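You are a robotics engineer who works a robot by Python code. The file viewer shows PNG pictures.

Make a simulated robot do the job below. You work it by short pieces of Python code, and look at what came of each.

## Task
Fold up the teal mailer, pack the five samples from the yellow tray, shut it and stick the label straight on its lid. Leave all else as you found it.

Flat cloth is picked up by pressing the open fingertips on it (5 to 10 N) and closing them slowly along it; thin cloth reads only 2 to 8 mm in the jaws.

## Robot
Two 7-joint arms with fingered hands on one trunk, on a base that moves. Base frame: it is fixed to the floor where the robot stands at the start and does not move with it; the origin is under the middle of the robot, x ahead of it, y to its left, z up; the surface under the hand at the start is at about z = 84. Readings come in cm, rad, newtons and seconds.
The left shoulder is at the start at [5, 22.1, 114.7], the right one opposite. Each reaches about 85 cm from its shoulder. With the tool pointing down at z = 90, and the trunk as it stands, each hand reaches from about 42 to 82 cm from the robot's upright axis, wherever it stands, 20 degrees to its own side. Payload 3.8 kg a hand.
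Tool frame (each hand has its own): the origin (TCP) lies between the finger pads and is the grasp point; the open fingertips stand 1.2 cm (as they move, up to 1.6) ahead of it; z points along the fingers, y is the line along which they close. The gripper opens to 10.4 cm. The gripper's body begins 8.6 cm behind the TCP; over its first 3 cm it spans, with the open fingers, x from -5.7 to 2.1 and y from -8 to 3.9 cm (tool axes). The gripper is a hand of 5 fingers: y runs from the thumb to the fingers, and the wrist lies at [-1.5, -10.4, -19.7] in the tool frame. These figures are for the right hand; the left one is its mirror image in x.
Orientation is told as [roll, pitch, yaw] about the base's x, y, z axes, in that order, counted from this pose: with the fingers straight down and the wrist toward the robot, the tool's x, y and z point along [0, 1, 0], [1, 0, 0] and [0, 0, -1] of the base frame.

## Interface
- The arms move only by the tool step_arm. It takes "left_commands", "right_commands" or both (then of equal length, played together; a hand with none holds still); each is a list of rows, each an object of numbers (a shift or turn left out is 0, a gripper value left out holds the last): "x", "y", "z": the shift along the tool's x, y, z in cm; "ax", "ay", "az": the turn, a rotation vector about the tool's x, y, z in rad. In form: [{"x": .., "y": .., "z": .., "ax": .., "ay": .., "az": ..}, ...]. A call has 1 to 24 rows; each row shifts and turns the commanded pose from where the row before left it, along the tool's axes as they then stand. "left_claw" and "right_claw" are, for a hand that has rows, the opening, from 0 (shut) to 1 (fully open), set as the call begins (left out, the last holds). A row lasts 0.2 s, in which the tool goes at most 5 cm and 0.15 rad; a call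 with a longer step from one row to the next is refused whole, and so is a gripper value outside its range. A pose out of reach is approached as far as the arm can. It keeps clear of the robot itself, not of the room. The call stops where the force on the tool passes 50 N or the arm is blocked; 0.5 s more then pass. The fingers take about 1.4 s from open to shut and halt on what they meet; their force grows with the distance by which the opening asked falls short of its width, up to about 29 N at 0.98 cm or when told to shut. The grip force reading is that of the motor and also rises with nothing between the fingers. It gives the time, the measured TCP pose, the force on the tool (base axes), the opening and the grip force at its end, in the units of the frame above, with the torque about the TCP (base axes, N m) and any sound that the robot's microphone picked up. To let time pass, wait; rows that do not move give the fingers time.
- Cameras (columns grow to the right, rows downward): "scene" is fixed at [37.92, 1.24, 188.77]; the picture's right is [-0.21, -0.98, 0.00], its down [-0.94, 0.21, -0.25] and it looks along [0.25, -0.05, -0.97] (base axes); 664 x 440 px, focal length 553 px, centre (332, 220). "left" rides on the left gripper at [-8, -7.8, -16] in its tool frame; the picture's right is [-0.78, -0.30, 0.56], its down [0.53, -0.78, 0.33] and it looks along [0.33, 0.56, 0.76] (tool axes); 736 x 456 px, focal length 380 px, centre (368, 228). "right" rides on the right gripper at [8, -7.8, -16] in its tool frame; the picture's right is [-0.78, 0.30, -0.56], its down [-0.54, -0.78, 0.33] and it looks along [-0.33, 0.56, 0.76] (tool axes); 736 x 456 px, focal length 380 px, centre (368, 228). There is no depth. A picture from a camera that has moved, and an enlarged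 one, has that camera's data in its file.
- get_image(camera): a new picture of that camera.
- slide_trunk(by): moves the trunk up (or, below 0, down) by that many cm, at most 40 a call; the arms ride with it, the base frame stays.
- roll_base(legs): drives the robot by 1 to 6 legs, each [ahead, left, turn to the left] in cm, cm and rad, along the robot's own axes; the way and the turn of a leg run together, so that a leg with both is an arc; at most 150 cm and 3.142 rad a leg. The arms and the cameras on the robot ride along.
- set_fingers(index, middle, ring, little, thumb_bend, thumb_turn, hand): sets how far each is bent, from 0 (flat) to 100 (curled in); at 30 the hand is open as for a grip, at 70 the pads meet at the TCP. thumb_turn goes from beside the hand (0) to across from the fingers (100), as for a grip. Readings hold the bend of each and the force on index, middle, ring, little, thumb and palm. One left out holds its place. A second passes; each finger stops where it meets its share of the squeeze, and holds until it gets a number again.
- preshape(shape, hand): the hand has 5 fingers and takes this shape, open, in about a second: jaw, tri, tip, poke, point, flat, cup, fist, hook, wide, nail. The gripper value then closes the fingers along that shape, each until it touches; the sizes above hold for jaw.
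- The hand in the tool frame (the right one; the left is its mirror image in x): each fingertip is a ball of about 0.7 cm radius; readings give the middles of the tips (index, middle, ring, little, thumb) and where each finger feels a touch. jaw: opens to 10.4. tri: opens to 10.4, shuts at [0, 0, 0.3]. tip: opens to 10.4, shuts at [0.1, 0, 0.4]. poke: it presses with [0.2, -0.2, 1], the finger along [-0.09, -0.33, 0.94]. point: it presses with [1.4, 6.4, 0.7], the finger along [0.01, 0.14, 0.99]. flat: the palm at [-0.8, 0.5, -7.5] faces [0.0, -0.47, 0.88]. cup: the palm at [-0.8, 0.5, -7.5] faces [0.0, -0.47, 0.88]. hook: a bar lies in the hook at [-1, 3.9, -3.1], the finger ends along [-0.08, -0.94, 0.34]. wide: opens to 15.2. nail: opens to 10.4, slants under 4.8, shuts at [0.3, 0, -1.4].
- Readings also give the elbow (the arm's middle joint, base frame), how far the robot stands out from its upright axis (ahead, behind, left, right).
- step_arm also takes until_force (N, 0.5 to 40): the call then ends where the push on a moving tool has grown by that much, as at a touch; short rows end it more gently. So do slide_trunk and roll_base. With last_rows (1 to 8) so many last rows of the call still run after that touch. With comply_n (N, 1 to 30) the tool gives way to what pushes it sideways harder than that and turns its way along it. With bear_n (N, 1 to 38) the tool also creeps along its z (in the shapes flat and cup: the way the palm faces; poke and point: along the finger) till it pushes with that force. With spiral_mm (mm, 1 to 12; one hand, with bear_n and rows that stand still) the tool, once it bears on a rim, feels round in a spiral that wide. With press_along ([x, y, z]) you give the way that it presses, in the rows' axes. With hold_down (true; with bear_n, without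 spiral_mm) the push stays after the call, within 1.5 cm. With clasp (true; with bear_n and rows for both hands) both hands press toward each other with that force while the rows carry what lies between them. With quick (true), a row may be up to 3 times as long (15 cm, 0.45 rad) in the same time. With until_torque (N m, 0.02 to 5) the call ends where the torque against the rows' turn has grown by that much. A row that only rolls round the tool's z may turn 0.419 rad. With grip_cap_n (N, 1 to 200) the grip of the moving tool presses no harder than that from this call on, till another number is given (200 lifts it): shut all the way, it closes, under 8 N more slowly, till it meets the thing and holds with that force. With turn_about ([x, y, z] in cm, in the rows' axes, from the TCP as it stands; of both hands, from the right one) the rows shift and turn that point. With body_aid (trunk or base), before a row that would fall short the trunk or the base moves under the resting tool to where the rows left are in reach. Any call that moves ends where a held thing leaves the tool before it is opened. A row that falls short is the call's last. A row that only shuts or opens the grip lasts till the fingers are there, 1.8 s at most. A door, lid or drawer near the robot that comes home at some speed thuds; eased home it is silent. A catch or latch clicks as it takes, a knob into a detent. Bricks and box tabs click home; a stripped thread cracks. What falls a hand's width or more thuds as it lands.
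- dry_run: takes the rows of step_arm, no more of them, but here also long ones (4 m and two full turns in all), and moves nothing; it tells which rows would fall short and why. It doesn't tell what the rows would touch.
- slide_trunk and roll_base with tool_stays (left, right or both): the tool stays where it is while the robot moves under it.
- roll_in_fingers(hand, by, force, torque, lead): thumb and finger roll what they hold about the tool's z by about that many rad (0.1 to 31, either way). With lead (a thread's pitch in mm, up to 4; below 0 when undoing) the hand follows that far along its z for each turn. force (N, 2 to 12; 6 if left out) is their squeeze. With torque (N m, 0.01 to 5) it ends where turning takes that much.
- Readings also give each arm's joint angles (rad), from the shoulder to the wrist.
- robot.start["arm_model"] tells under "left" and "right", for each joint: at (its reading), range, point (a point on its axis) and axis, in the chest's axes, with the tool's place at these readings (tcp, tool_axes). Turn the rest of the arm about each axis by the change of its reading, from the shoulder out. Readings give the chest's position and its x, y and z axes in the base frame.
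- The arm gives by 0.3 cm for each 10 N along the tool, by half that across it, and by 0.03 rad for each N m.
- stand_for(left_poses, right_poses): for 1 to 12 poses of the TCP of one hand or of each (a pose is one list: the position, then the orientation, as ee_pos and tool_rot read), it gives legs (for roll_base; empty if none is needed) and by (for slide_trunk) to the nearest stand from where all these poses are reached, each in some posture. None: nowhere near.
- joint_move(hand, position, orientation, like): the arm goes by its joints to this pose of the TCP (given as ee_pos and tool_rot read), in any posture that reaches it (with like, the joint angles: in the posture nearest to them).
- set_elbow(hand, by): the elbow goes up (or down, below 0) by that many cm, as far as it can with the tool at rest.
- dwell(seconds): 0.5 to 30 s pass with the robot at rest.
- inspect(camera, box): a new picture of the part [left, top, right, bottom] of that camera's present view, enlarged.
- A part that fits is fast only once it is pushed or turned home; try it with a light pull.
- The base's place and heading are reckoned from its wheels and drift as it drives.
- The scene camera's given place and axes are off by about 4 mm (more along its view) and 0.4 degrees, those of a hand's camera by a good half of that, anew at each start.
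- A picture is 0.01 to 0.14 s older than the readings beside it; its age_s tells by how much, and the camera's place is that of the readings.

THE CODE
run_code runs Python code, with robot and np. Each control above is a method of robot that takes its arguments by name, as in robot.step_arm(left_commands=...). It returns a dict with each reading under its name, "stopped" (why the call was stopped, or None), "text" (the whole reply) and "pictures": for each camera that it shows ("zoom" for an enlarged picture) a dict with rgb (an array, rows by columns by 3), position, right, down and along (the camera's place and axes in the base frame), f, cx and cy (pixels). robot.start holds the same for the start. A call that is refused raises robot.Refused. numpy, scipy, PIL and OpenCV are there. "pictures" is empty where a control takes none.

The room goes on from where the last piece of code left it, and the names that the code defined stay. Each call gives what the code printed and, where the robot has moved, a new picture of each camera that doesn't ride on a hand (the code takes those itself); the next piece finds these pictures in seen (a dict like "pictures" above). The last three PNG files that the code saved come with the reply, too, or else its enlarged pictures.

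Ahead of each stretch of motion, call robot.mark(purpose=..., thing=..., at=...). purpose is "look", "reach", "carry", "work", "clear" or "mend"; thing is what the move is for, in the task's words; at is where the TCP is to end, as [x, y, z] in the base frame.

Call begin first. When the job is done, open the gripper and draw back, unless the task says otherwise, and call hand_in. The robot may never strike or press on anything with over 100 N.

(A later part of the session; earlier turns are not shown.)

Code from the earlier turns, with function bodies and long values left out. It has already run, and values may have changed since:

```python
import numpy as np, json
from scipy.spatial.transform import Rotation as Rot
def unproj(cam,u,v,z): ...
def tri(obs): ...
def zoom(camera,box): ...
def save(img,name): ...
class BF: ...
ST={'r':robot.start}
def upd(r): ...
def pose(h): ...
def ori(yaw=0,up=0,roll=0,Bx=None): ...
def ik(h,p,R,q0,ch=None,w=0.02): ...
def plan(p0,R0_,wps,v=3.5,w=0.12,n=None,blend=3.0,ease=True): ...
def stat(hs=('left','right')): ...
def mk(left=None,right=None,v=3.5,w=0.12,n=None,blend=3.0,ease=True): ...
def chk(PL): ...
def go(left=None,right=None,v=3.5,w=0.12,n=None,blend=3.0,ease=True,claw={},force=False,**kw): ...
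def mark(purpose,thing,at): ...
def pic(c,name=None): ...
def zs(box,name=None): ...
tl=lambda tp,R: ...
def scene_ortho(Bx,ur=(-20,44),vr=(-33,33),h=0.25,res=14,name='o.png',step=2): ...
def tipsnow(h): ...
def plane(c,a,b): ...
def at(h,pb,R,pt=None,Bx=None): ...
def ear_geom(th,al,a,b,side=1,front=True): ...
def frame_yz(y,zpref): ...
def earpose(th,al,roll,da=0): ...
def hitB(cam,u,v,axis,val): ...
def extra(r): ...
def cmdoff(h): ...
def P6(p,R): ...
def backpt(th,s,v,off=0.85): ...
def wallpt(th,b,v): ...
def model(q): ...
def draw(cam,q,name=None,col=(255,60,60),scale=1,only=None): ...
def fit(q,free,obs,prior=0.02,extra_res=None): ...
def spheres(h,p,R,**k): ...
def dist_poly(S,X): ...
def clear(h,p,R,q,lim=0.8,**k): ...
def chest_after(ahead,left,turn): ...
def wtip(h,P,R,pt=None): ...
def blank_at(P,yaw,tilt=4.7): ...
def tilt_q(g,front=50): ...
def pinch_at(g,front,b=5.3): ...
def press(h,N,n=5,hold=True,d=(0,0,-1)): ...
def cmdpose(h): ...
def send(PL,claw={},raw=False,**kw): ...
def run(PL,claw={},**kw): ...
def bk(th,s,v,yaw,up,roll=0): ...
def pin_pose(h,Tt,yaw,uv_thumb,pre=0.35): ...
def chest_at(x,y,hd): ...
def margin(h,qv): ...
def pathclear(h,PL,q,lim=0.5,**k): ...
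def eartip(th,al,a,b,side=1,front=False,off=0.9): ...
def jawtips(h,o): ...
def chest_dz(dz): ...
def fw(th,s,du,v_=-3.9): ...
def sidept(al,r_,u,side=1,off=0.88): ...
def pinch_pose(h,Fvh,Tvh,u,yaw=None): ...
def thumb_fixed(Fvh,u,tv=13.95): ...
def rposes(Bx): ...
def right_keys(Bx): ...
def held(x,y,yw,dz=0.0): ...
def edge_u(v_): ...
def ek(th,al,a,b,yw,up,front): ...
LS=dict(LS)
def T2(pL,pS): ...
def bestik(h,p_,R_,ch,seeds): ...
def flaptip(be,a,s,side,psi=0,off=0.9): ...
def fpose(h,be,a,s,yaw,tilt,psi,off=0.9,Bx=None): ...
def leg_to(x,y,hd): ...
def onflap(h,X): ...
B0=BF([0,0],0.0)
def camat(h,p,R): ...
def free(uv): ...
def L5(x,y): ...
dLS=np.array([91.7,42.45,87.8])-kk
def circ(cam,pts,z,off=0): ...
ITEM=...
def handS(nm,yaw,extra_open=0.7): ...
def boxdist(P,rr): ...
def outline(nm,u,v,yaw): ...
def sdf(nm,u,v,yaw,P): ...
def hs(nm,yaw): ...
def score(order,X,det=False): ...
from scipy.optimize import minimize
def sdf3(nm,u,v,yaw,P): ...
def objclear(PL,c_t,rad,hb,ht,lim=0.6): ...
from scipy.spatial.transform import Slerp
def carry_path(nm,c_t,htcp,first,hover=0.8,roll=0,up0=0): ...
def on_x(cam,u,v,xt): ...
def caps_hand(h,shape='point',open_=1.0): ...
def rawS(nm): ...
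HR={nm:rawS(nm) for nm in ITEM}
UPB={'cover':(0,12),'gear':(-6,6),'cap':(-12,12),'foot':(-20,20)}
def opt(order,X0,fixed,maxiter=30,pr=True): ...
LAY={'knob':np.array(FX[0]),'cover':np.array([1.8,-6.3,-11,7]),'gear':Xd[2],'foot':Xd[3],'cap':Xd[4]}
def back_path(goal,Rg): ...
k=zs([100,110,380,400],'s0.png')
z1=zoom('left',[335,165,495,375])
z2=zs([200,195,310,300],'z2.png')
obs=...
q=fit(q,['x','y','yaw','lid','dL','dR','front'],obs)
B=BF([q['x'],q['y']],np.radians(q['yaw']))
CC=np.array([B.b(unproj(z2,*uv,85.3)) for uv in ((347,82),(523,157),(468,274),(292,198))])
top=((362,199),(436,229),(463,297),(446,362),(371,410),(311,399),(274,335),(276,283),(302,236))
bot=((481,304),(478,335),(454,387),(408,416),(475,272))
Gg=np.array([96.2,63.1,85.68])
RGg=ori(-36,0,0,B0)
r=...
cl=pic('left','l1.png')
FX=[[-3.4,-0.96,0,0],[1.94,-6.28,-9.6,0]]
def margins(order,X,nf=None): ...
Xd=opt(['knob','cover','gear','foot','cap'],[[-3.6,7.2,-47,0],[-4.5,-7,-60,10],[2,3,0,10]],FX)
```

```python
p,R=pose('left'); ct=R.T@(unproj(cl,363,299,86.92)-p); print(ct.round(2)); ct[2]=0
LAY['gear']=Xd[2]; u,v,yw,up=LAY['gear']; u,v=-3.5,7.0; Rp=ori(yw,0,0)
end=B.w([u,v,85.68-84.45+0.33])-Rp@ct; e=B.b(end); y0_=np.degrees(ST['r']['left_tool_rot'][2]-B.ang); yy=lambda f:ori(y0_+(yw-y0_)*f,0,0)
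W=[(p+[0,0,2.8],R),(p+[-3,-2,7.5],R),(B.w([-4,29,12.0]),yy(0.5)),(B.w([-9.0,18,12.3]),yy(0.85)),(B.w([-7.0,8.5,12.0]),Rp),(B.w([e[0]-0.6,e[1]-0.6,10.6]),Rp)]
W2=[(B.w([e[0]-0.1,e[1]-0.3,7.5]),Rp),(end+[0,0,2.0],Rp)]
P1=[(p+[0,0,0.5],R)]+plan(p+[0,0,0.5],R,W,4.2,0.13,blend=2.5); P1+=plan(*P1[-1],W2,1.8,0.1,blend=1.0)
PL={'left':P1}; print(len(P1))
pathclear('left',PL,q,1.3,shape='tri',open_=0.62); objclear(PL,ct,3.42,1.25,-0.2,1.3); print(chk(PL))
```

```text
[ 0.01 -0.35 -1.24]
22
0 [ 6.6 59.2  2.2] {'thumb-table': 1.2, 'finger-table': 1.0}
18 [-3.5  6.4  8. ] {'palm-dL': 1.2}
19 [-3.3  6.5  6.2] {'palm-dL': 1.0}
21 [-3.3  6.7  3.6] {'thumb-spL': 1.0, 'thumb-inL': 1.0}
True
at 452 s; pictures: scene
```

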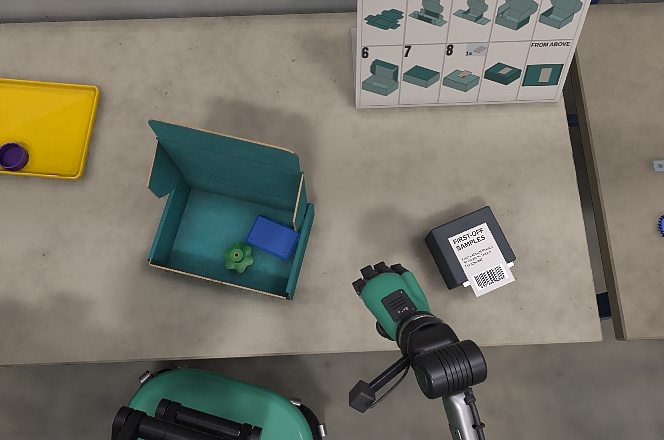

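```python
mark('carry','orange gear sample',end)
r=send(PL); stat(('left',))
cl=pic('left','l1.png');k=zs([100,110,380,400],'s0.png');cr=pic('right','r1.png')
```

```text
> left_touch: [[-0.79, 3.21, 0.41], [0.77, 3.29, 0.29], -, -, [-0.04, -3.47, 0.25]]
left n 22 err [-0.21  0.17  0.  ] 0.001
L tcp [63.96 20.48 87.56] box [-3.53  6.8   3.56] rpy [  0.   -0.1 -72.6] F [1.0, 0.0, -0.9] w 5.76 ff [7.0, 7.0, 0.0, 0.1, 13.9, 0.1] q [1.07, 0.79, -1.07, 2.02, 0.98, -1.15, 0.32]
at 456 s; pictures: scene, l1.png, s0.png, r1.png
```

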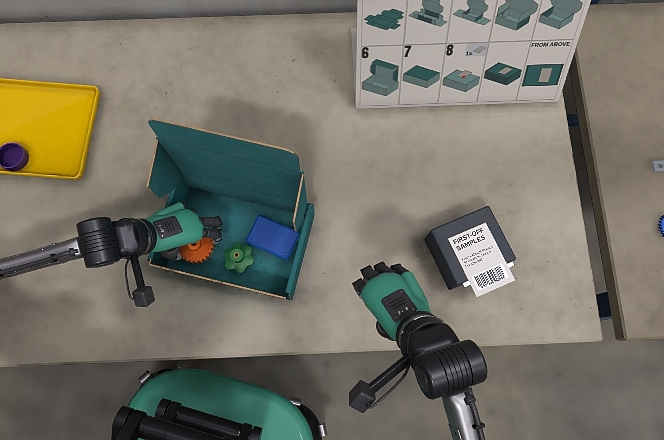

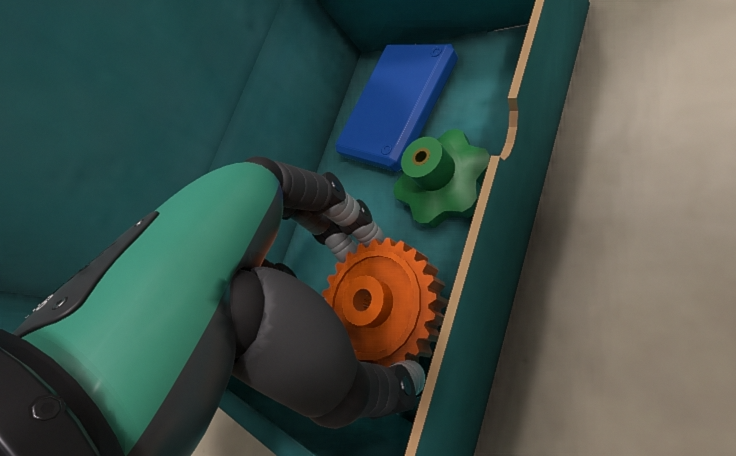

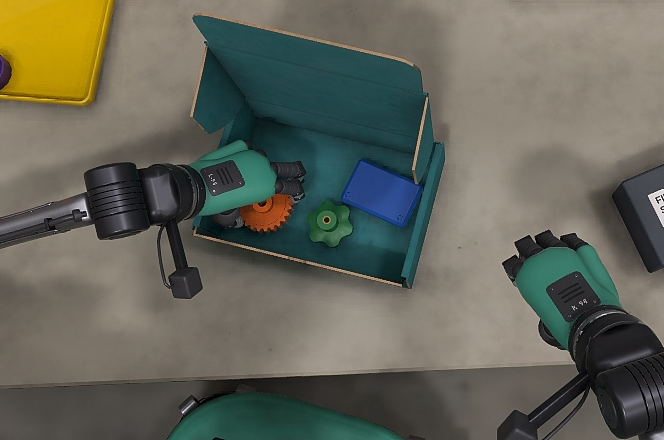

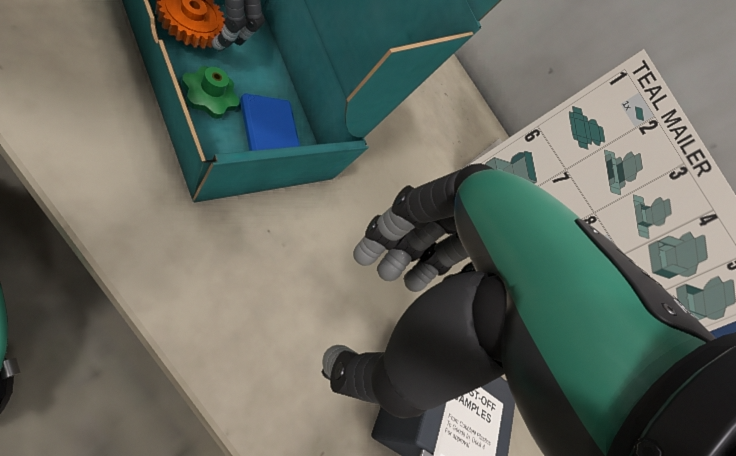

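```python
p,R=pose('left')
r=send({'left':[(end+[0,0,dz],Rp) for dz in (1.3,0.7,0.3,0.0,-0.25)]},until_force=2); stat(('left',))
p,R=pose('left'); gb=B.b(p+R@ct); print(gb)
FX=[[-3.4,-0.96,0,0,0],[1.94,-6.28,-9.6,0,0],[gb[0],gb[1],0,0,0]]
def margins(order,X):
    m={}
    for i,nm in enumerate(order):
        if i<len(FX): continue
        u,v,yw,up,ro=X[i]; O=outline(nm,u,v,yw)
        S_,rr=HR[nm]; P=S_@ori(yw,up,ro,B0).T+[u,v,ITEM[nm]['h']+0.25]
        m[nm+'-box']=boxdist(P,rr); m[nm+'-walls']=min(O[:,0].min()+7.75,8.2-O[:,0].max(),11.5-np.abs(O[:,1]).max())
        for j in range(i):
            m[nm+'hand-'+order[j]]=(sdf3(order[j],*X[j][:3],P)-rr).min()+0.15; m[nm+'-'+order[j]]=min(sdf(order[j],*X[j][:3],O).min(),sdf(nm,u,v,yw,outline(order[j],*X[j][:3])).min())+0.15
    return m
def opt(order,X0):
    fr=order[len(FX):]; sc=np.tile([1,1,20.,20.,20.],len(fr)); full=lambda x:np.r_[np.array(FX,float),(x*sc).reshape(-1,5)]
    f=lambda x:np.log(np.exp(-6*np.array(list(margins(order,full(x)).values()))).sum())/6+0.001*np.abs(full(x)[:,3:]).sum()
    bd=[b for n in fr for b in [(-6,6),(-9,9),(-5.2,1.5),(UPB[n][0]/20,UPB[n][1]/20),(-1,1)]]
    s=minimize(f,np.array(X0,float).ravel()/sc,method='L-BFGS-B',bounds=bd,options=dict(maxiter=60,eps=0.02)); X=full(s.x); m=margins(order,X)
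    print(fr,X[len(FX):].round(1).tolist(),{a:round(float(b),2) for a,b in sorted(m.items(),key=lambda t:t[1])[:6]}); return X
UPB['foot']=(-16,16)
b3=['knob','cover','gear']
Xa=opt(b3+['foot','cap'],[[-4.5,-7,-60,10,0],[2,3,0,10,0]])
Xb=opt(b3+['foot','cap'],[[3,7.7,10,15,20],[2.2,1.7,0,10,0]])
Xc=opt(b3+['cap','foot'],[[2.2,1.7,0,10,0],[3,7.7,10,15,20]])
```

```text
> left_touch: [[-0.8, 3.22, 0.43], [0.84, 3.24, 0.24], -, -, [0.03, -3.37, 0.28]]
  > stopped in row 5 (left hand): the force on the tool changed by as much as was asked; the commanded pose now lies on the row's line, as far along as the tool got
STOPPED stopped in row 5 (left hand): the force on the tool changed by as much as was asked; the commanded pose now lies on the row's line, as far along as the tool got
left n 5 err [0.02 0.01 0.23] 0.002
L tcp [64.19 20.32 85.54] box [-3.25  6.75  1.54] rpy [  0.    0.1 -72.7] F [0.4, -0.6, 0.7] w 5.77 ff [7.0, 7.2, 0.1, 0.0, 13.8, 0.1] q [1.04, 0.78, -1.08, 1.99, 0.95, -1.11, 0.31]
[-3.48516221  7.01905754  1.54035239]
['foot', 'cap'] [[-4.4, -7.2, -58.2, 16.0, -12.4], [2.0, 3.0, 3.2, 12.0, 0.7]] {'caphand-knob': 0.56, 'cap-box': 0.6, 'caphand-gear': 0.6, 'foothand-cover': 0.6, 'foot-walls': 0.61, 'foot-box': 0.73}
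['foot', 'cap'] [[3.3, 6.4, 30.0, 16.0, 12.1], [2.4, 1.0, -28.4, 12.0, 6.4]] {'cap-foot': 0.31, 'foot-box': 0.35, 'cap-cover': 0.41, 'caphand-cover': 0.47, 'foothand-gear': 0.51, 'cap-box': 0.52}
['cap', 'foot'] [[2.3, 1.0, -27.3, 12.0, 0.3], [3.2, 6.4, 30.0, 16.0, 13.4]] {'foot-cap': 0.34, 'cap-cover': 0.39, 'foothand-gear': 0.39, 'foot-box': 0.42, 'cap-box': 0.43, 'cap-knob': 0.45}
at 458 s; pictures: scene
```

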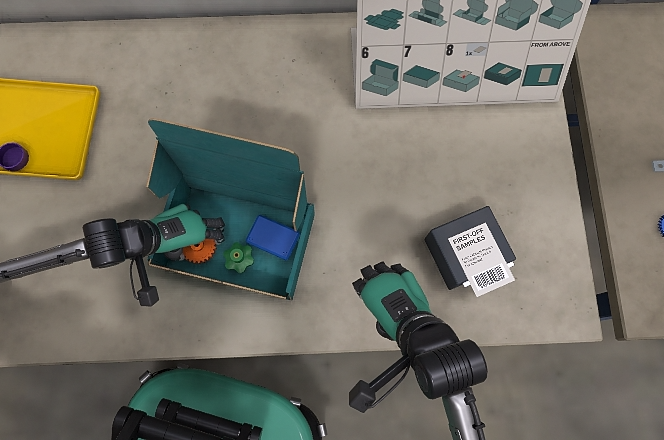

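```python
UPB['foot']=(-12,12); ITEM['foot']['h']=2.05; ITEM['cap']['h']=1.8; UPB['cap']=(-8,8)
Xa=opt(b3+['foot','cap'],[[-4.5,-7,-62,10,-8],[2,3,0,8,0]])
LAY['foot']=Xa[3]; LAY['cap']=Xa[4]
Gf=np.array([104.97,60.74,86.5]); RGf=ori(-12,12,LAY['foot'][4],B0)
print(ik('left',Gf,RGf,[1.0,1.2,-0.79,0.99,1.64,-0.94,-0.55]))
p,R=pose('left'); Wb=back_path(Gf+[-3.0,0,6.5],RGf)
Wb[0]=(p+B.R@[0,-0.2,3.0],R); Wb[1]=(B.w([-3.9,6.2,10.5]),R); Wb[2]=(B.w([-8,9.0,12.6]),Wb[2][1]); Wb[3]=(B.w([-10,18,12.8]),Wb[3][1])
P1=[(p,R),(p+[0,0,0.2],R)]+plan(p+[0,0,0.2],R,Wb,4.3,0.13,blend=2.0)
PL={'left':P1}; print(len(P1)); pathclear('left',PL,q,1.0,shape='tri',open_=0.68)
if chk(PL):
    mark('clear','orange gear sample',Wb[2][0])
    r=send(PL,claw={'left':0.68}); stat(('left',))
cl=pic('left','l1.png');k=zs([100,110,380,400],'s0.png')
```

```text
['foot', 'cap'] [[-4.7, -7.0, -62.0, 12.0, -7.9], [1.8, 3.0, 2.3, 8.0, -0.2]] {'foot-walls': 0.38, 'foothand-cover': 0.42, 'caphand-knob': 0.48, 'cap-box': 0.48, 'caphand-gear': 0.5, 'foothand-knob': 0.54}
(array([ 1.14673444,  0.9853762 , -0.80994266,  0.6908833 ,  1.49078457,
       -0.68241213, -0.24429791]), np.float64(2.0634727423036993e-05))
20
0 [-3.3  6.8  1.5] {'thumb-base': 0.3, 'finger-base': 0.1, 'thumb-spL': 1.0, 'thumb-inL': 0.9, 'thumb-table': 0.5, 'finger-table': 0.4}
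1 [-3.3  6.8  1.7] {'thumb-base': 0.5, 'finger-base': 0.3, 'thumb-spL': 1.0, 'thumb-inL': 0.9, 'thumb-table': 0.7, 'finger-table': 0.6}
left n 20 err [ 0.19 -0.11  0.33] 0.003
L tcp [102.16  60.63  93.33] box [12.92 59.72  9.33] rpy [ -8.  -12.1 -12.1] F [0.3, -0.4, -0.2] w 7.02 ff [0.0, 0.0, 0.0, 0.0, 0.0, 0.1] q [1.08, 1.18, -0.74, 1.04, 1.38, -0.79, 0.02]
at 464 s; pictures: scene, l1.png, s0.png
```

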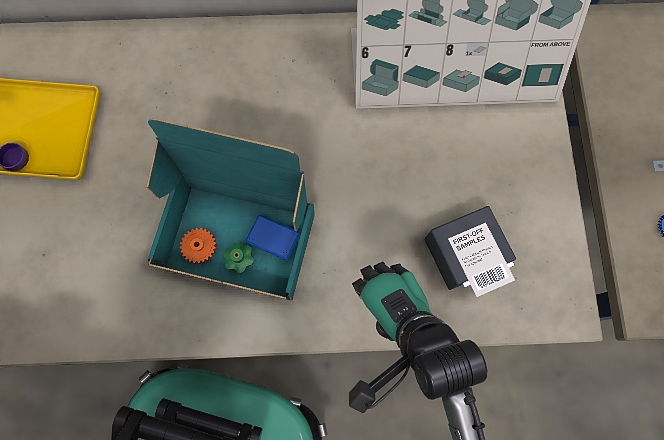

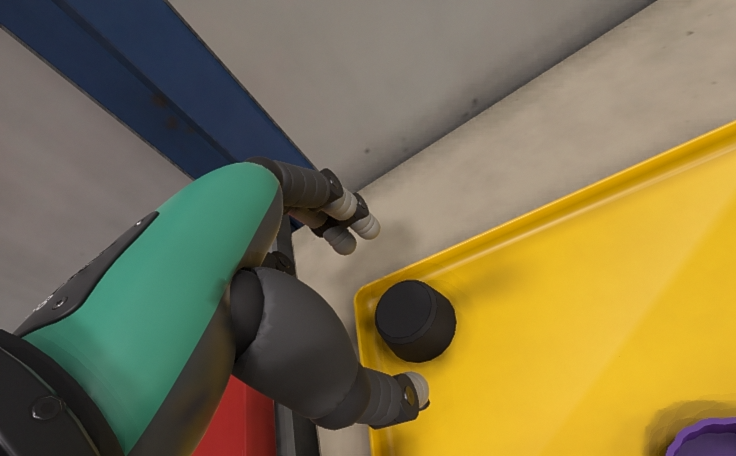

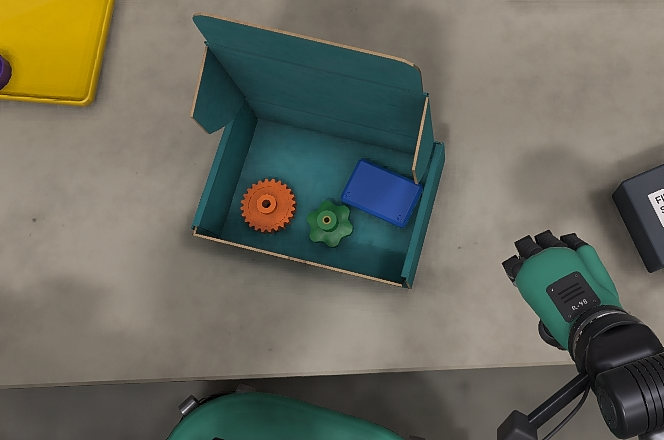

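```python
z1=zoom('left',[345,260,485,375]); im=np.clip((z1['rgb']/255.)**0.6*255,0,255).astype(np.uint8); save(im,'z1.png')
```

```text
at 464 s; pictures: z1.png
```

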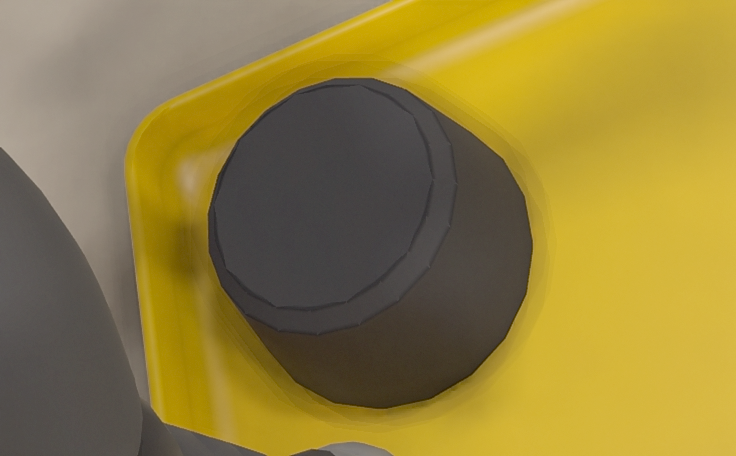

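```python
print('bottom',circ(z1,((503,160),(533,240),(505,335),(437,396),(380,408),(330,402)),84.45))
for z in (86.8,87.1,87.4,87.7): print(z,'shoulder',circ(z1,((418,98),(457,183),(428,268),(360,323),(280,331),(218,275),(208,215),(243,133),(328,78)),z),'top',circ(z1,((362,86),(416,122),(433,177),(400,260),(348,302),(272,307),(225,265),(217,183),(290,98)),z+0.35))
print([unproj(z1,*uv,85.7).round(1) for uv in ((175,95),(385,2),(127,160),(152,410))])
```

```text
bottom (array([104.95,  60.73]), np.float64(5.43), np.float64(0.02))
86.8 shoulder (array([105.07,  60.74]), np.float64(4.67), np.float64(0.02)) top (array([105.02,  60.76]), np.float64(4.08), np.float64(0.03))
87.1 shoulder (array([104.86,  60.69]), np.float64(4.6), np.float64(0.02)) top (array([104.81,  60.71]), np.float64(4.02), np.float64(0.03))
87.4 shoulder (array([104.65,  60.65]), np.float64(4.54), np.float64(0.02)) top (array([104.6 ,  60.67]), np.float64(3.96), np.float64(0.03))
87.7 shoulder (array([104.44,  60.6 ]), np.float64(4.47), np.float64(0.02)) top (array([104.38,  60.62]), np.float64(3.9), np.float64(0.03))
[array([110. ,  62.4,  85.7]), array([108.6,  58. ,  85.7]), array([109.4,  63.9,  85.7]), array([104.5,  65.5,  85.7])]
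at 464 s; pictures: none, as the robot has not moved
```

```python
Gf=np.array([104.95,60.73,86.42])-np.r_[(RGf@[0,0,0.35])[:2],0]; print(Gf)
mark('reach','black foot sample',Gf)
r=go(left=[(Gf+[-0.15,0,2.8],RGf),(Gf,RGf)],v=2.0,w=0.12,blend=1.5,claw={'left':0.62}); stat(('left',))
if not r['stopped'] and abs(r['left_force'][2])<4:
    mark('work','black foot sample (grip)',Gf)
    r=upd(robot.step_arm(left_commands=[{}]*6,left_claw=0.0,grip_cap_n=12)); extra(r); stat(('left',)); print(r['left_fingertips'],r['left_grasp_force'])
cl=pic('left','l1.png')
```

```text
[104.88955437  60.79227098  86.42      ]
  > left_touch: [-, -, -, -, [0.56, -4.32, 1.07]]
left n 5 err [ 0.    0.09 -0.12] 0.003
L tcp [104.89  60.88  86.3 ] box [15.26 61.15  2.3 ] rpy [ -8.  -12.1 -12.1] F [1.1, 0.0, 0.5] w 6.26 ff [0.0, 0.0, 0.1, 0.0, 1.5, 0.1] q [1.11, 0.97, -0.71, 0.69, 1.43, -0.7, -0.26]
  > left_mean force: [-0.2, -0.02, 1.23]
  > left_touch: [[-0.75, 2.44, 0.49], [0.85, 2.3, 0.4], -, -, [0.07, -2.65, 0.39]]
  > right_mean force: [-0.24, -0.18, -0.28]
L tcp [105.02  60.8   86.28] box [15.41 61.14  2.28] rpy [ -8.  -12.1 -12. ] F [0.7, -0.6, 0.7] w 4.26 ff [5.9, 5.4, 0.1, 0.0, 10.3, 0.0] q [1.11, 0.97, -0.71, 0.69, 1.43, -0.7, -0.25]
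[[-0.9, 2.79, 0.43], [0.9, 2.82, 0.37], [2.5, -0.71, -6.12], [3.57, -0.85, -6.69], [-0.02, -3.08, 0.23]] 12.7
at 467 s; pictures: scene, l1.png
```

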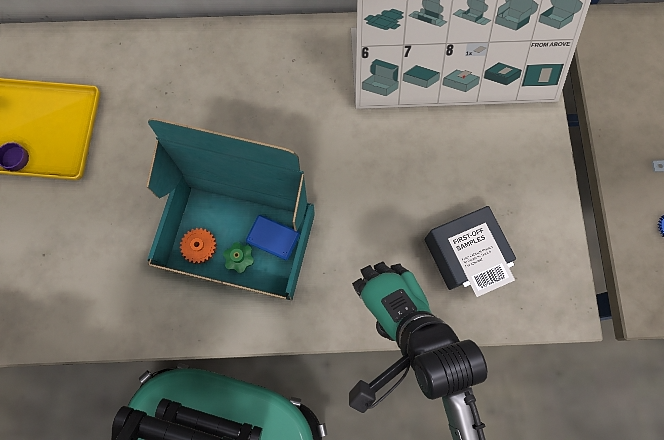

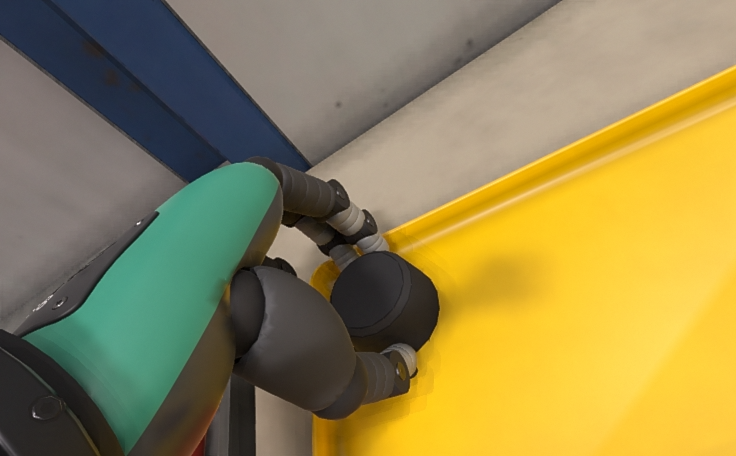

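```python
p,R=pose('left'); cw=unproj(cl,366,290,87.35)-p; cw[2]=0; print(cw.round(2))
u,v,yw,up,ro=LAY['foot']; y0_=np.degrees(ST['r']['left_tool_rot'][2]-B.ang); yy=lambda f:ori(y0_+(yw-y0_)*f,12,-8); Rp=yy(1)
end=B.w([u,v,86.28-84.45+0.33])-Rp@R.T@cw; e=B.b(end); print(e.round(2))
W=[(p+[0,0,3.0],R),(p+[-4,-2,7.2],R),(B.w([-3,30,12.3]),yy(0.5)),(B.w([-8.5,18,12.8]),yy(0.75)),(B.w([-7.5,3,12.6]),yy(0.97)),(B.w([e[0]-0.1,e[1]+1.0,11.0]),Rp)]
W2=[(B.w([e[0],e[1]+0.3,8.0]),Rp),(end+[0,0,2.0],Rp)]
P1=[(p+[0,0,0.5],R)]+plan(p+[0,0,0.5],R,W,4.3,0.13,blend=2.5); P1+=plan(*P1[-1],W2,1.8,0.1,blend=1.0)
PL={'left':P1}; print(len(P1))
pathclear('left',PL,q,1.3,shape='tri',open_=0.46); objclear(PL,R.T@cw,2.72,1.8,-0.8,0.9)
worst=min([min(list(clear('left',p_,R_,q,2,shape='tri',open_=0.46).values())+[2]) for p_,R_ in P1[2:]]); print(worst)
if worst>0.55 and chk(PL):
    mark('carry','black foot sample',end)
    r=send(PL); stat(('left',))
    cl=pic('left','l1.png');k=zs([100,110,380,400],'s0.png');cr=pic('right','r1.png')
```

```text
[-0.22 -0.02  0.  ]
[-4.52 -7.16  2.16]
26
0 [15.4 61.1  2.8] {'thumb-table': 1.1}
23 [-4.5 -7.   6.8] {'finger-spR': 0.9, 'finger-inR': 0.9}
24 [-4.5 -7.1  5. ] {'finger-efR': 1.2, 'finger-spR': 0.8, 'finger-inR': 0.8}
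25 [-4.5 -7.2  4.2] {'finger-efR': 1.1, 'finger-sR': 1.2, 'finger-spR': 0.5, 'finger-inR': 0.5}
0.5
at 467 s; pictures: none, as the robot has not moved
```

```python
end=end+B.R@[0,0.12,0]; e=B.b(end)
W2=[(B.w([e[0],e[1]+0.45,8.0]),Rp),(end+B.R@[0,0.15,2.0],Rp)]
P1=[(p+[0,0,0.5],R)]+plan(p+[0,0,0.5],R,W,4.3,0.13,blend=2.5); P1+=plan(*P1[-1],W2,1.8,0.1,blend=1.0)
mark('carry','black foot sample',end)
r=run({'left':P1}); stat(('left',))
cl=pic('left','l1.png');k=zs([100,110,380,400],'s0.png');cr=pic('right','r1.png')
```

```text
> left_touch: [[-0.67, 2.24, 0.39], [0.84, 2.26, 0.39], -, -, [0.11, -2.62, 0.41]]
  > left_touch: [[-0.74, 2.3, 0.3], [0.84, 2.3, 0.36], -, -, [0.18, -2.46, 0.34]]
left n 26 err [-0.13  0.18 -0.28] 0.006
L tcp [56.88  8.82 87.88] box [-4.71 -6.79  3.88] rpy [ -8.  -11.6 -88.3] F [-0.1, -0.4, -0.3] w 4.13 ff [5.3, 5.8, 0.1, 0.1, 9.9, 0.1] q [1.08, 0.52, -1.12, 1.81, 1.13, -0.92, 0.08]
at 473 s; pictures: scene, l1.png, s0.png, r1.png
```

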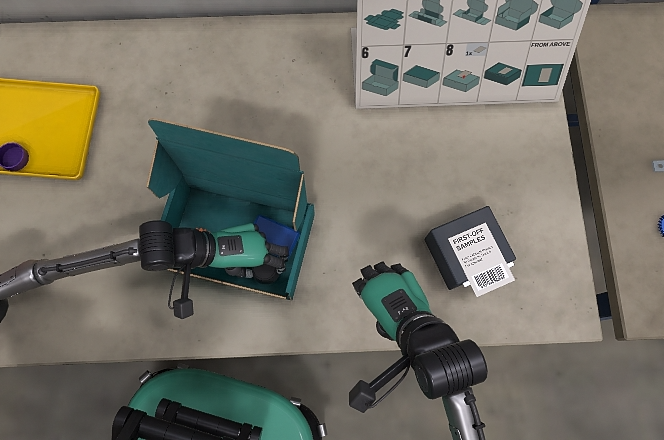

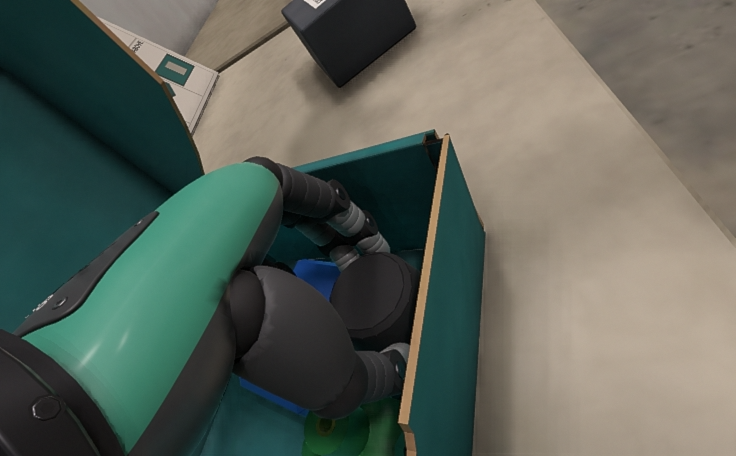

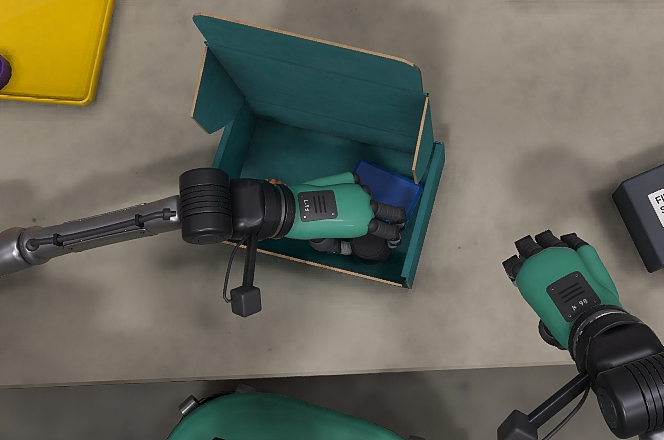

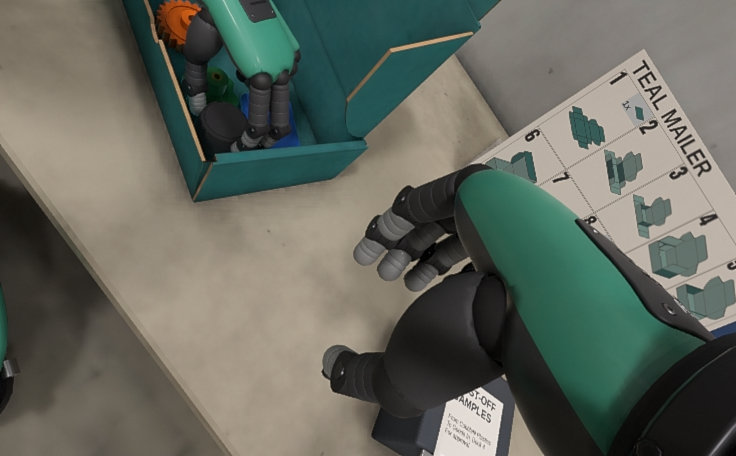

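```python
r=send({'left':[(end+[0,0,dz],Rp) for dz in (1.1,0.6,0.25,0.0,-0.25)]},until_force=2); stat(('left',))
p,R=pose('left'); b=B.b(p)
Gp=np.array([89.58,53.45,86.3]); RGp=ori(-75,7,0,B0)
print(ik('left',Gp,RGp,ST['r']['left_joint angles']))
sl=Slerp([0,1],Rot.from_matrix([R,RGp])); Q=lambda f:sl(f).as_matrix()
Wb=[(p+[0,0,3.0],R),(B.w([b[0]-0.1,b[1]+1.2,10.5]),R),(B.w([-7.5,3,12.3]),Q(0.1)),(B.w([-8.5,18,12.6]),Q(0.4)),(B.w([-3,32,11.5]),Q(0.7)),(Gp+[-0.5,-0.8,6.0],RGp)]
P1=[(p,R),(p+[0,0,0.2],R)]+plan(p+[0,0,0.2],R,Wb,4.3,0.13,blend=2.0)
PL={'left':P1}; print(len(P1)); pathclear('left',PL,q,1.0,shape='tri',open_=0.53)
if p[2]<86.5 and chk(PL):
    mark('clear','black foot sample',Wb[1][0])
    r=send({'left':P1[:7]},claw={'left':0.53})
    mark('reach','purple cap sample',Gp)
    r=send({'left':P1[7:]},claw={'left':0.68},raw=True); stat(('left',))
cl=pic('left','l1.png');k=zs([100,110,380,400],'s0.png')
```

```text
> left_touch: [[-0.66, 2.3, 0.41], [0.85, 2.25, 0.44], -, -, [0.13, -2.49, 0.42]]
  > stopped in row 5 (left hand): the force on the tool changed by as much as was asked; the commanded pose now lies on the row's line, as far along as the tool got
STOPPED stopped in row 5 (left hand): the force on the tool changed by as much as was asked; the commanded pose now lies on the row's line, as far along as the tool got
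left n 5 err [-0.11 -0.13  0.48] 0.006
L tcp [56.83  8.38 86.39] box [-4.56 -7.21  2.39] rpy [ -8.  -11.6 -88.3] F [-0.8, 1.0, 0.3] w 4.13 ff [5.5, 5.7, 0.0, 0.0, 10.1, 0.0] q [1.06, 0.5, -1.14, 1.78, 1.12, -0.89, 0.06]
(array([ 0.7685783 ,  1.06942487, -0.39615941,  1.11165322,  1.76505044,
       -1.26276108, -1.13025726]), np.float64(0.00010283628120712976))
18
0 [-4.6 -7.2  2.4] {'thumb-base': 0.4, 'finger-efR': 0.7, 'finger-sR': 1.0, 'finger-inR': 0.3, 'thumb-table': 0.7}
1 [-4.6 -7.2  2.6] {'thumb-base': 0.6, 'finger-efR': 0.7, 'finger-sR': 1.0, 'finger-spR': 0.9, 'finger-inR': 0.3, 'thumb-table': 0.9}
2 [-4.6 -7.2  4.7] {'finger-efR': 0.9, 'finger-spR': 0.5, 'finger-inR': 0.5}
left n 7 err [ 0.17 -0.06 -0.26] 0.007
left n 11 err [-0.18  0.05  0.11] 0.004
L tcp [88.9  52.7  92.41] box [ 4.55 46.73  8.41] rpy [ -0.2  -7.1 -75. ] F [-0.4, -0.8, -0.7] w 6.96 ff [0.1, 0.0, 0.0, 0.0, 0.1, 0.0] q [0.99, 1.24, -0.7, 1.23, 1.95, -1.22, -1.03]
at 480 s; pictures: scene, l1.png, s0.png
```

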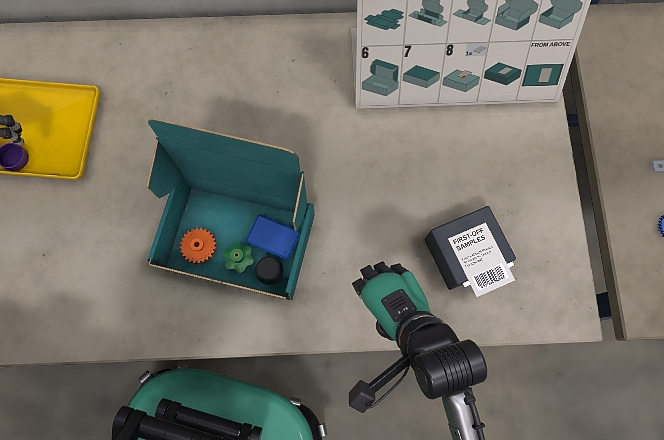

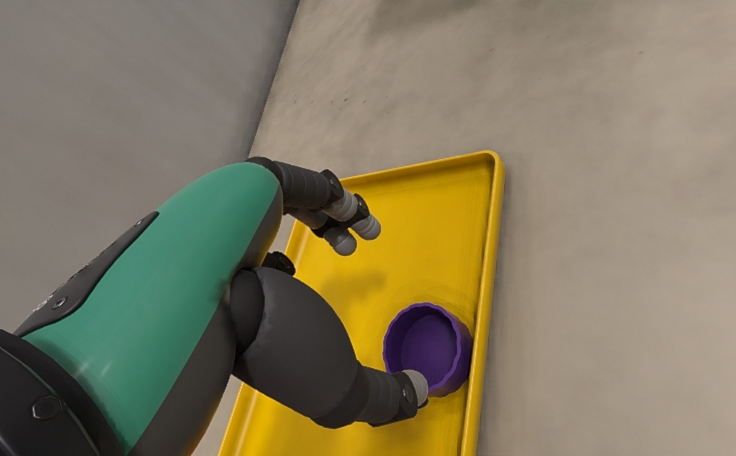

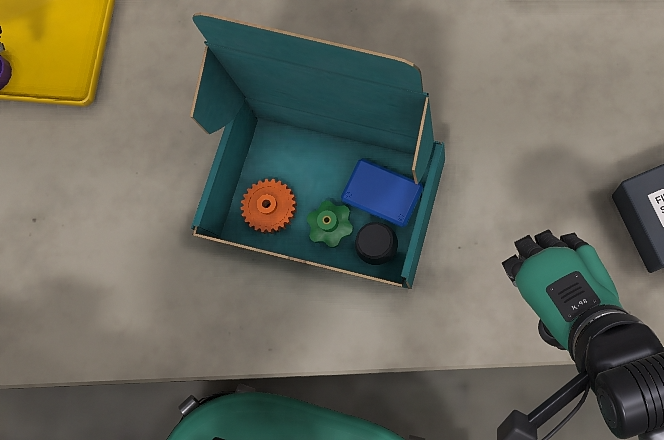

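```python
cc=circ(cl,((425,303),(398,315),(384,345),(388,367),(445,385),(460,360),(459,330),(445,310)),86.8); print(cc)
RGp=ori(-80,7,0,B0); Gp=np.r_[(cc[0]+[89.58,53.45])/2,86.25]-np.r_[(RGp@[0,0,0.35])[:2],0]; print(Gp)
mark('reach','purple cap sample',Gp)
r=go(left=[(Gp+[0,0,2.6],RGp),(Gp,RGp)],v=2.0,w=0.12,blend=1.5,claw={'left':0.63}); stat(('left',))
if not r['stopped'] and abs(r['left_force'][2])<4:
    mark('work','purple cap sample (grip)',Gp)
    r=upd(robot.step_arm(left_commands=[{}]*6,left_claw=0.0,grip_cap_n=12)); extra(r); stat(('left',)); print(r['left_fingertips'],r['left_grasp_force'])
cl=pic('left','l1.png')
print('foot',B.b(unproj(k,375,242,87.2)).round(2),'gear',B.b(unproj(k,266,204,86.8)).round(2))
```

```text
(array([89.4 , 53.76]), np.float64(5.26), np.float64(0.09))
[89.48259316 53.64700626 86.25      ]
  > left_touch: [-, -, -, -, [-0.6, -4.59, -0.12]]
left n 5 err [ 0.01 -0.11  0.14] 0.006
L tcp [89.49 53.54 86.39] box [ 4.71 47.75  2.39] rpy [  0.1  -6.7 -79.9] F [0.4, 0.4, 0.2] w 6.55 ff [0.0, 0.0, 0.0, 0.0, 0.5, 0.1] q [0.95, 1.14, -0.7, 1.06, 1.95, -1.25, -1.25]
  > left_mean force: [-0.04, 0.11, 0.27]
  > left_touch: [[-0.75, 2.29, 0.31], [0.9, 2.32, 0.31], -, -, [-0.1, -2.7, 0.33]]
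  > right_mean force: [0.07, -0.24, 0.07]
L tcp [89.47 53.55 86.41] box [ 4.68 47.75  2.41] rpy [  0.1  -6.7 -79.9] F [0.7, -0.4, -0.2] w 4.45 ff [6.5, 5.7, 0.1, 0.0, 12.0, 0.0] q [0.94, 1.14, -0.7, 1.06, 1.95, -1.25, -1.24]
[[-0.84, 2.74, 0.42], [0.93, 2.86, 0.48], [2.49, -0.73, -6.22], [3.66, -0.78, -6.81], [0.01, -3.24, 0.36]] 12.2
foot [-4.54 -7.39  3.2 ] gear [-3.15  7.08  2.8 ]
at 484 s; pictures: scene, l1.png
```

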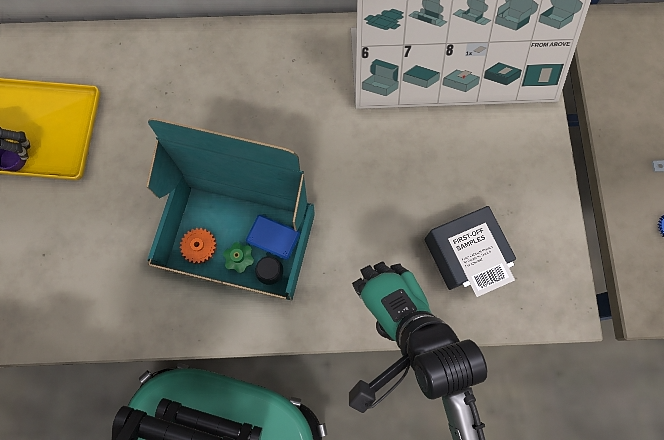

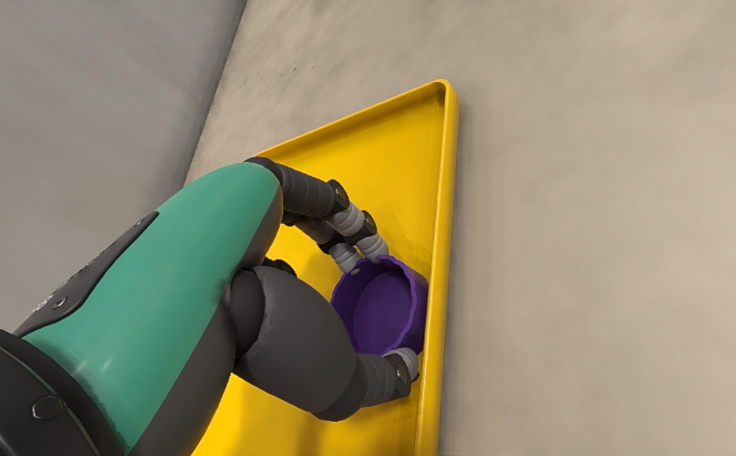

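```python
FX=[[-3.4,-0.96,0,0,0],[1.94,-6.28,-9.6,0,0],[-3.2,7.05,0,0,0],[-4.55,-7.35,0,0,0]]
ITEM['cap']['h']=2.0; ITEM['cap']['w']=5.0; HR['cap']=rawS('cap'); UPB['cap']=(6.7,6.8)
for x0_ in ([2,3,0,6.7,0],[2.5,2,-25,6.7,0]):
    Xa=opt(b3+['foot','cap'],[x0_])
p,R=pose('left'); cw=np.r_[circ(cl,((381,256),(345,277),(332,300),(405,335),(417,300),(408,272)),86.8)[0],p[2]]-p; print(cw)
```

```text
['cap'] [[1.8, 2.9, 3.1, 6.8, 0.2]] {'cap-box': 0.47, 'caphand-knob': 0.48, 'cap-gear': 0.56, 'caphand-gear': 0.59, 'cap-knob': 0.95, 'cap-cover': 2.2}
['cap'] [[2.7, 1.5, -36.1, 6.8, 20.0]] {'caphand-gear': 0.66, 'caphand-cover': 0.7, 'cap-box': 0.71, 'cap-cover': 1.04, 'cap-knob': 1.09, 'caphand-knob': 1.88}
[0.   0.68 0.  ]
at 484 s; pictures: none, as the robot has not moved
```

```python
y0_=np.degrees(ST['r']['left_tool_rot'][2]-B.ang); yy=lambda f:ori(y0_+(0-y0_)*f,7,0); Rp=yy(1)
end=B.w([1.9,2.7,86.41-84.45+0.33]); e=B.b(end)
W=[(p+[0,0,3.0],R),(p+[-3,-2,7.2],R),(B.w([-4,30,12.3]),yy(0.45)),(B.w([-9.0,18,12.8]),yy(0.75)),(B.w([-8.0,4.5,12.8]),yy(1)),(B.w([-2.0,2.4,11.5]),Rp)]
W2=[(B.w([0.6,2.6,8.5]),Rp),(B.w([1.5,2.7,5.5]),Rp),(B.w([1.8,2.7,4.0]),Rp)]
P1=[(p+[0,0,0.5],R)]+plan(p+[0,0,0.5],R,W,4.3,0.13,blend=2.5); P1+=plan(*P1[-1],W2,1.8,0.1,blend=1.0)
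PL={'left':P1}; print(len(P1))
pathclear('left',PL,q,1.3,shape='tri',open_=0.46); objclear(PL,np.array([0,-0.35,0]),2.7,2.0,-0.5,0.9)
worst=min([min(list(clear('left',p_,R_,q,2,shape='tri',open_=0.46).values())+[2]) for p_,R_ in P1[2:]]); print(worst)
if worst>0.45 and chk(PL):
    mark('carry','purple cap sample',end)
    r=send(PL); stat(('left',))
    cl=pic('left','l1.png');k=zs([100,110,380,400],'s0.png');cr=pic('right','r1.png')
```

```text
22
19 [1.2 2.7 6.5] {'finger-lid': 1.0}
20 [1.6 2.7 4.8] {'finger-back': 0.7, 'finger-lid': 0.6}
21 [1.8 2.7 4. ] {'finger-back': 0.4, 'finger-lid': 0.4}
0.4
at 484 s; pictures: none, as the robot has not moved
```

```python
W2=[(B.w([0.5,2.6,8.5]),Rp),(B.w([1.35,2.7,5.5]),Rp),(B.w([1.65,2.7,4.0]),Rp)]
P1=[(p+[0,0,0.5],R)]+plan(p+[0,0,0.5],R,W,4.3,0.13,blend=2.5); P1+=plan(*P1[-1],W2,1.8,0.1,blend=1.0)
mark('carry','purple cap sample',end)
r=run({'left':P1}); stat(('left',))
cl=pic('left','l1.png');k=zs([100,110,380,400],'s0.png');cr=pic('right','r1.png')
```

```text
> left_touch: [[-0.69, 2.3, 0.3], [0.91, 2.44, 0.35], -, -, [-0.05, -2.64, 0.3]]
left n 22 err [ 0.06  0.36 -0.21] 0.004
L tcp [66.85 14.87 87.79] box [1.55 3.05 3.79] rpy [ -0.2  -7.  -26.3] F [-0.6, -0.1, 0.2] w 4.44 ff [6.2, 5.7, 0.0, 0.0, 11.8, 0.1] q [1.09, 0.47, -1.17, 1.9, 0.34, -1.56, 1.2]
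at 489 s; pictures: scene, l1.png, s0.png, r1.png
```

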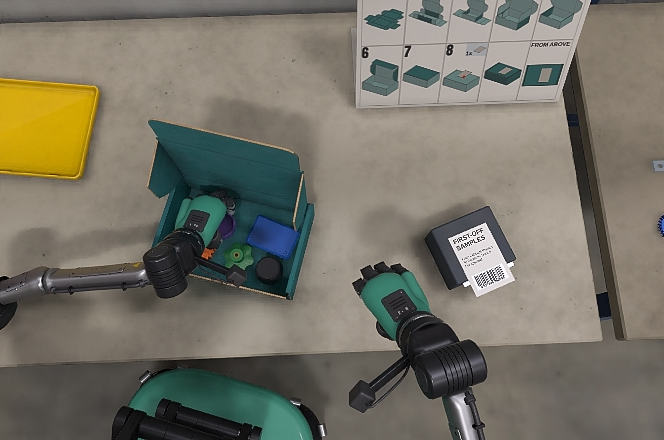

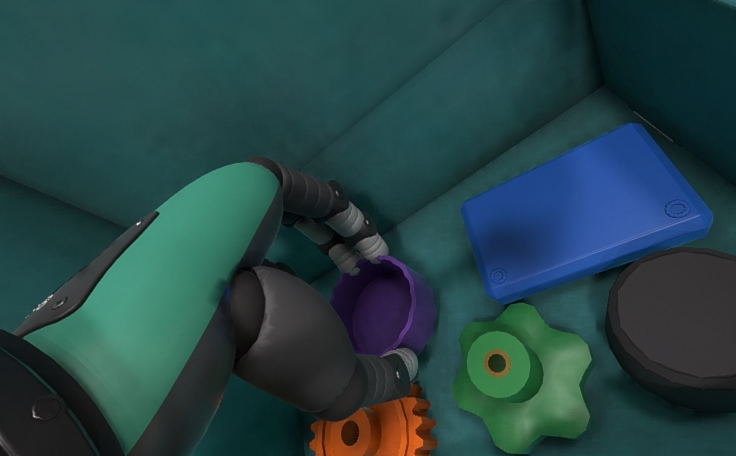

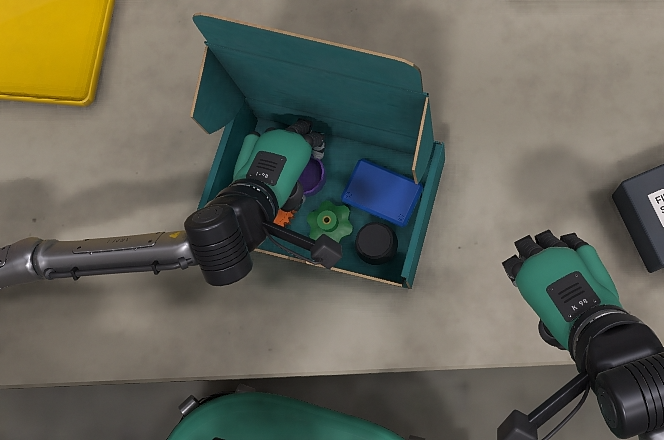

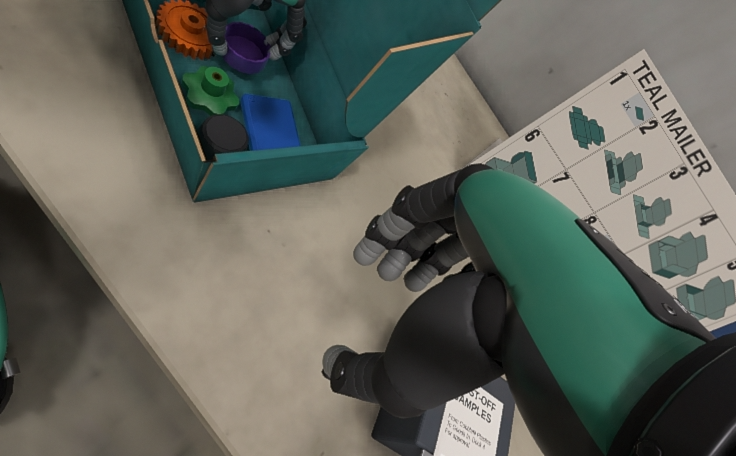

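```python
end=B.w([1.85,2.7,2.29])
r=send({'left':[(end+[0,0,dz],Rp) for dz in (1.0,0.55,0.25,0.0,-0.25)]},until_force=2); stat(('left',))
cl=pic('left','l1.png');cr=pic('right','r1.png')
```

```text
> left_touch: [[-0.71, 2.28, 0.31], [0.87, 2.39, 0.28], -, -, [0.0, -2.74, 0.3]]
  > stopped in row 5 (left hand): the force on the tool changed by as much as was asked; the commanded pose now lies on the row's line, as far along as the tool got
STOPPED stopped in row 5 (left hand): the force on the tool changed by as much as was asked; the commanded pose now lies on the row's line, as far along as the tool got
left n 5 err [-0.11 -0.06  0.06] 0.002
L tcp [66.86 14.36 86.1 ] box [1.78 2.59 2.1 ] rpy [ -0.1  -7.  -26.3] F [0.4, 0.8, 1.9] w 4.44 ff [6.1, 5.7, 0.0, 0.0, 11.9, 0.1] q [1.08, 0.45, -1.18, 1.87, 0.31, -1.53, 1.21]
at 490 s; pictures: scene, l1.png, r1.png
```

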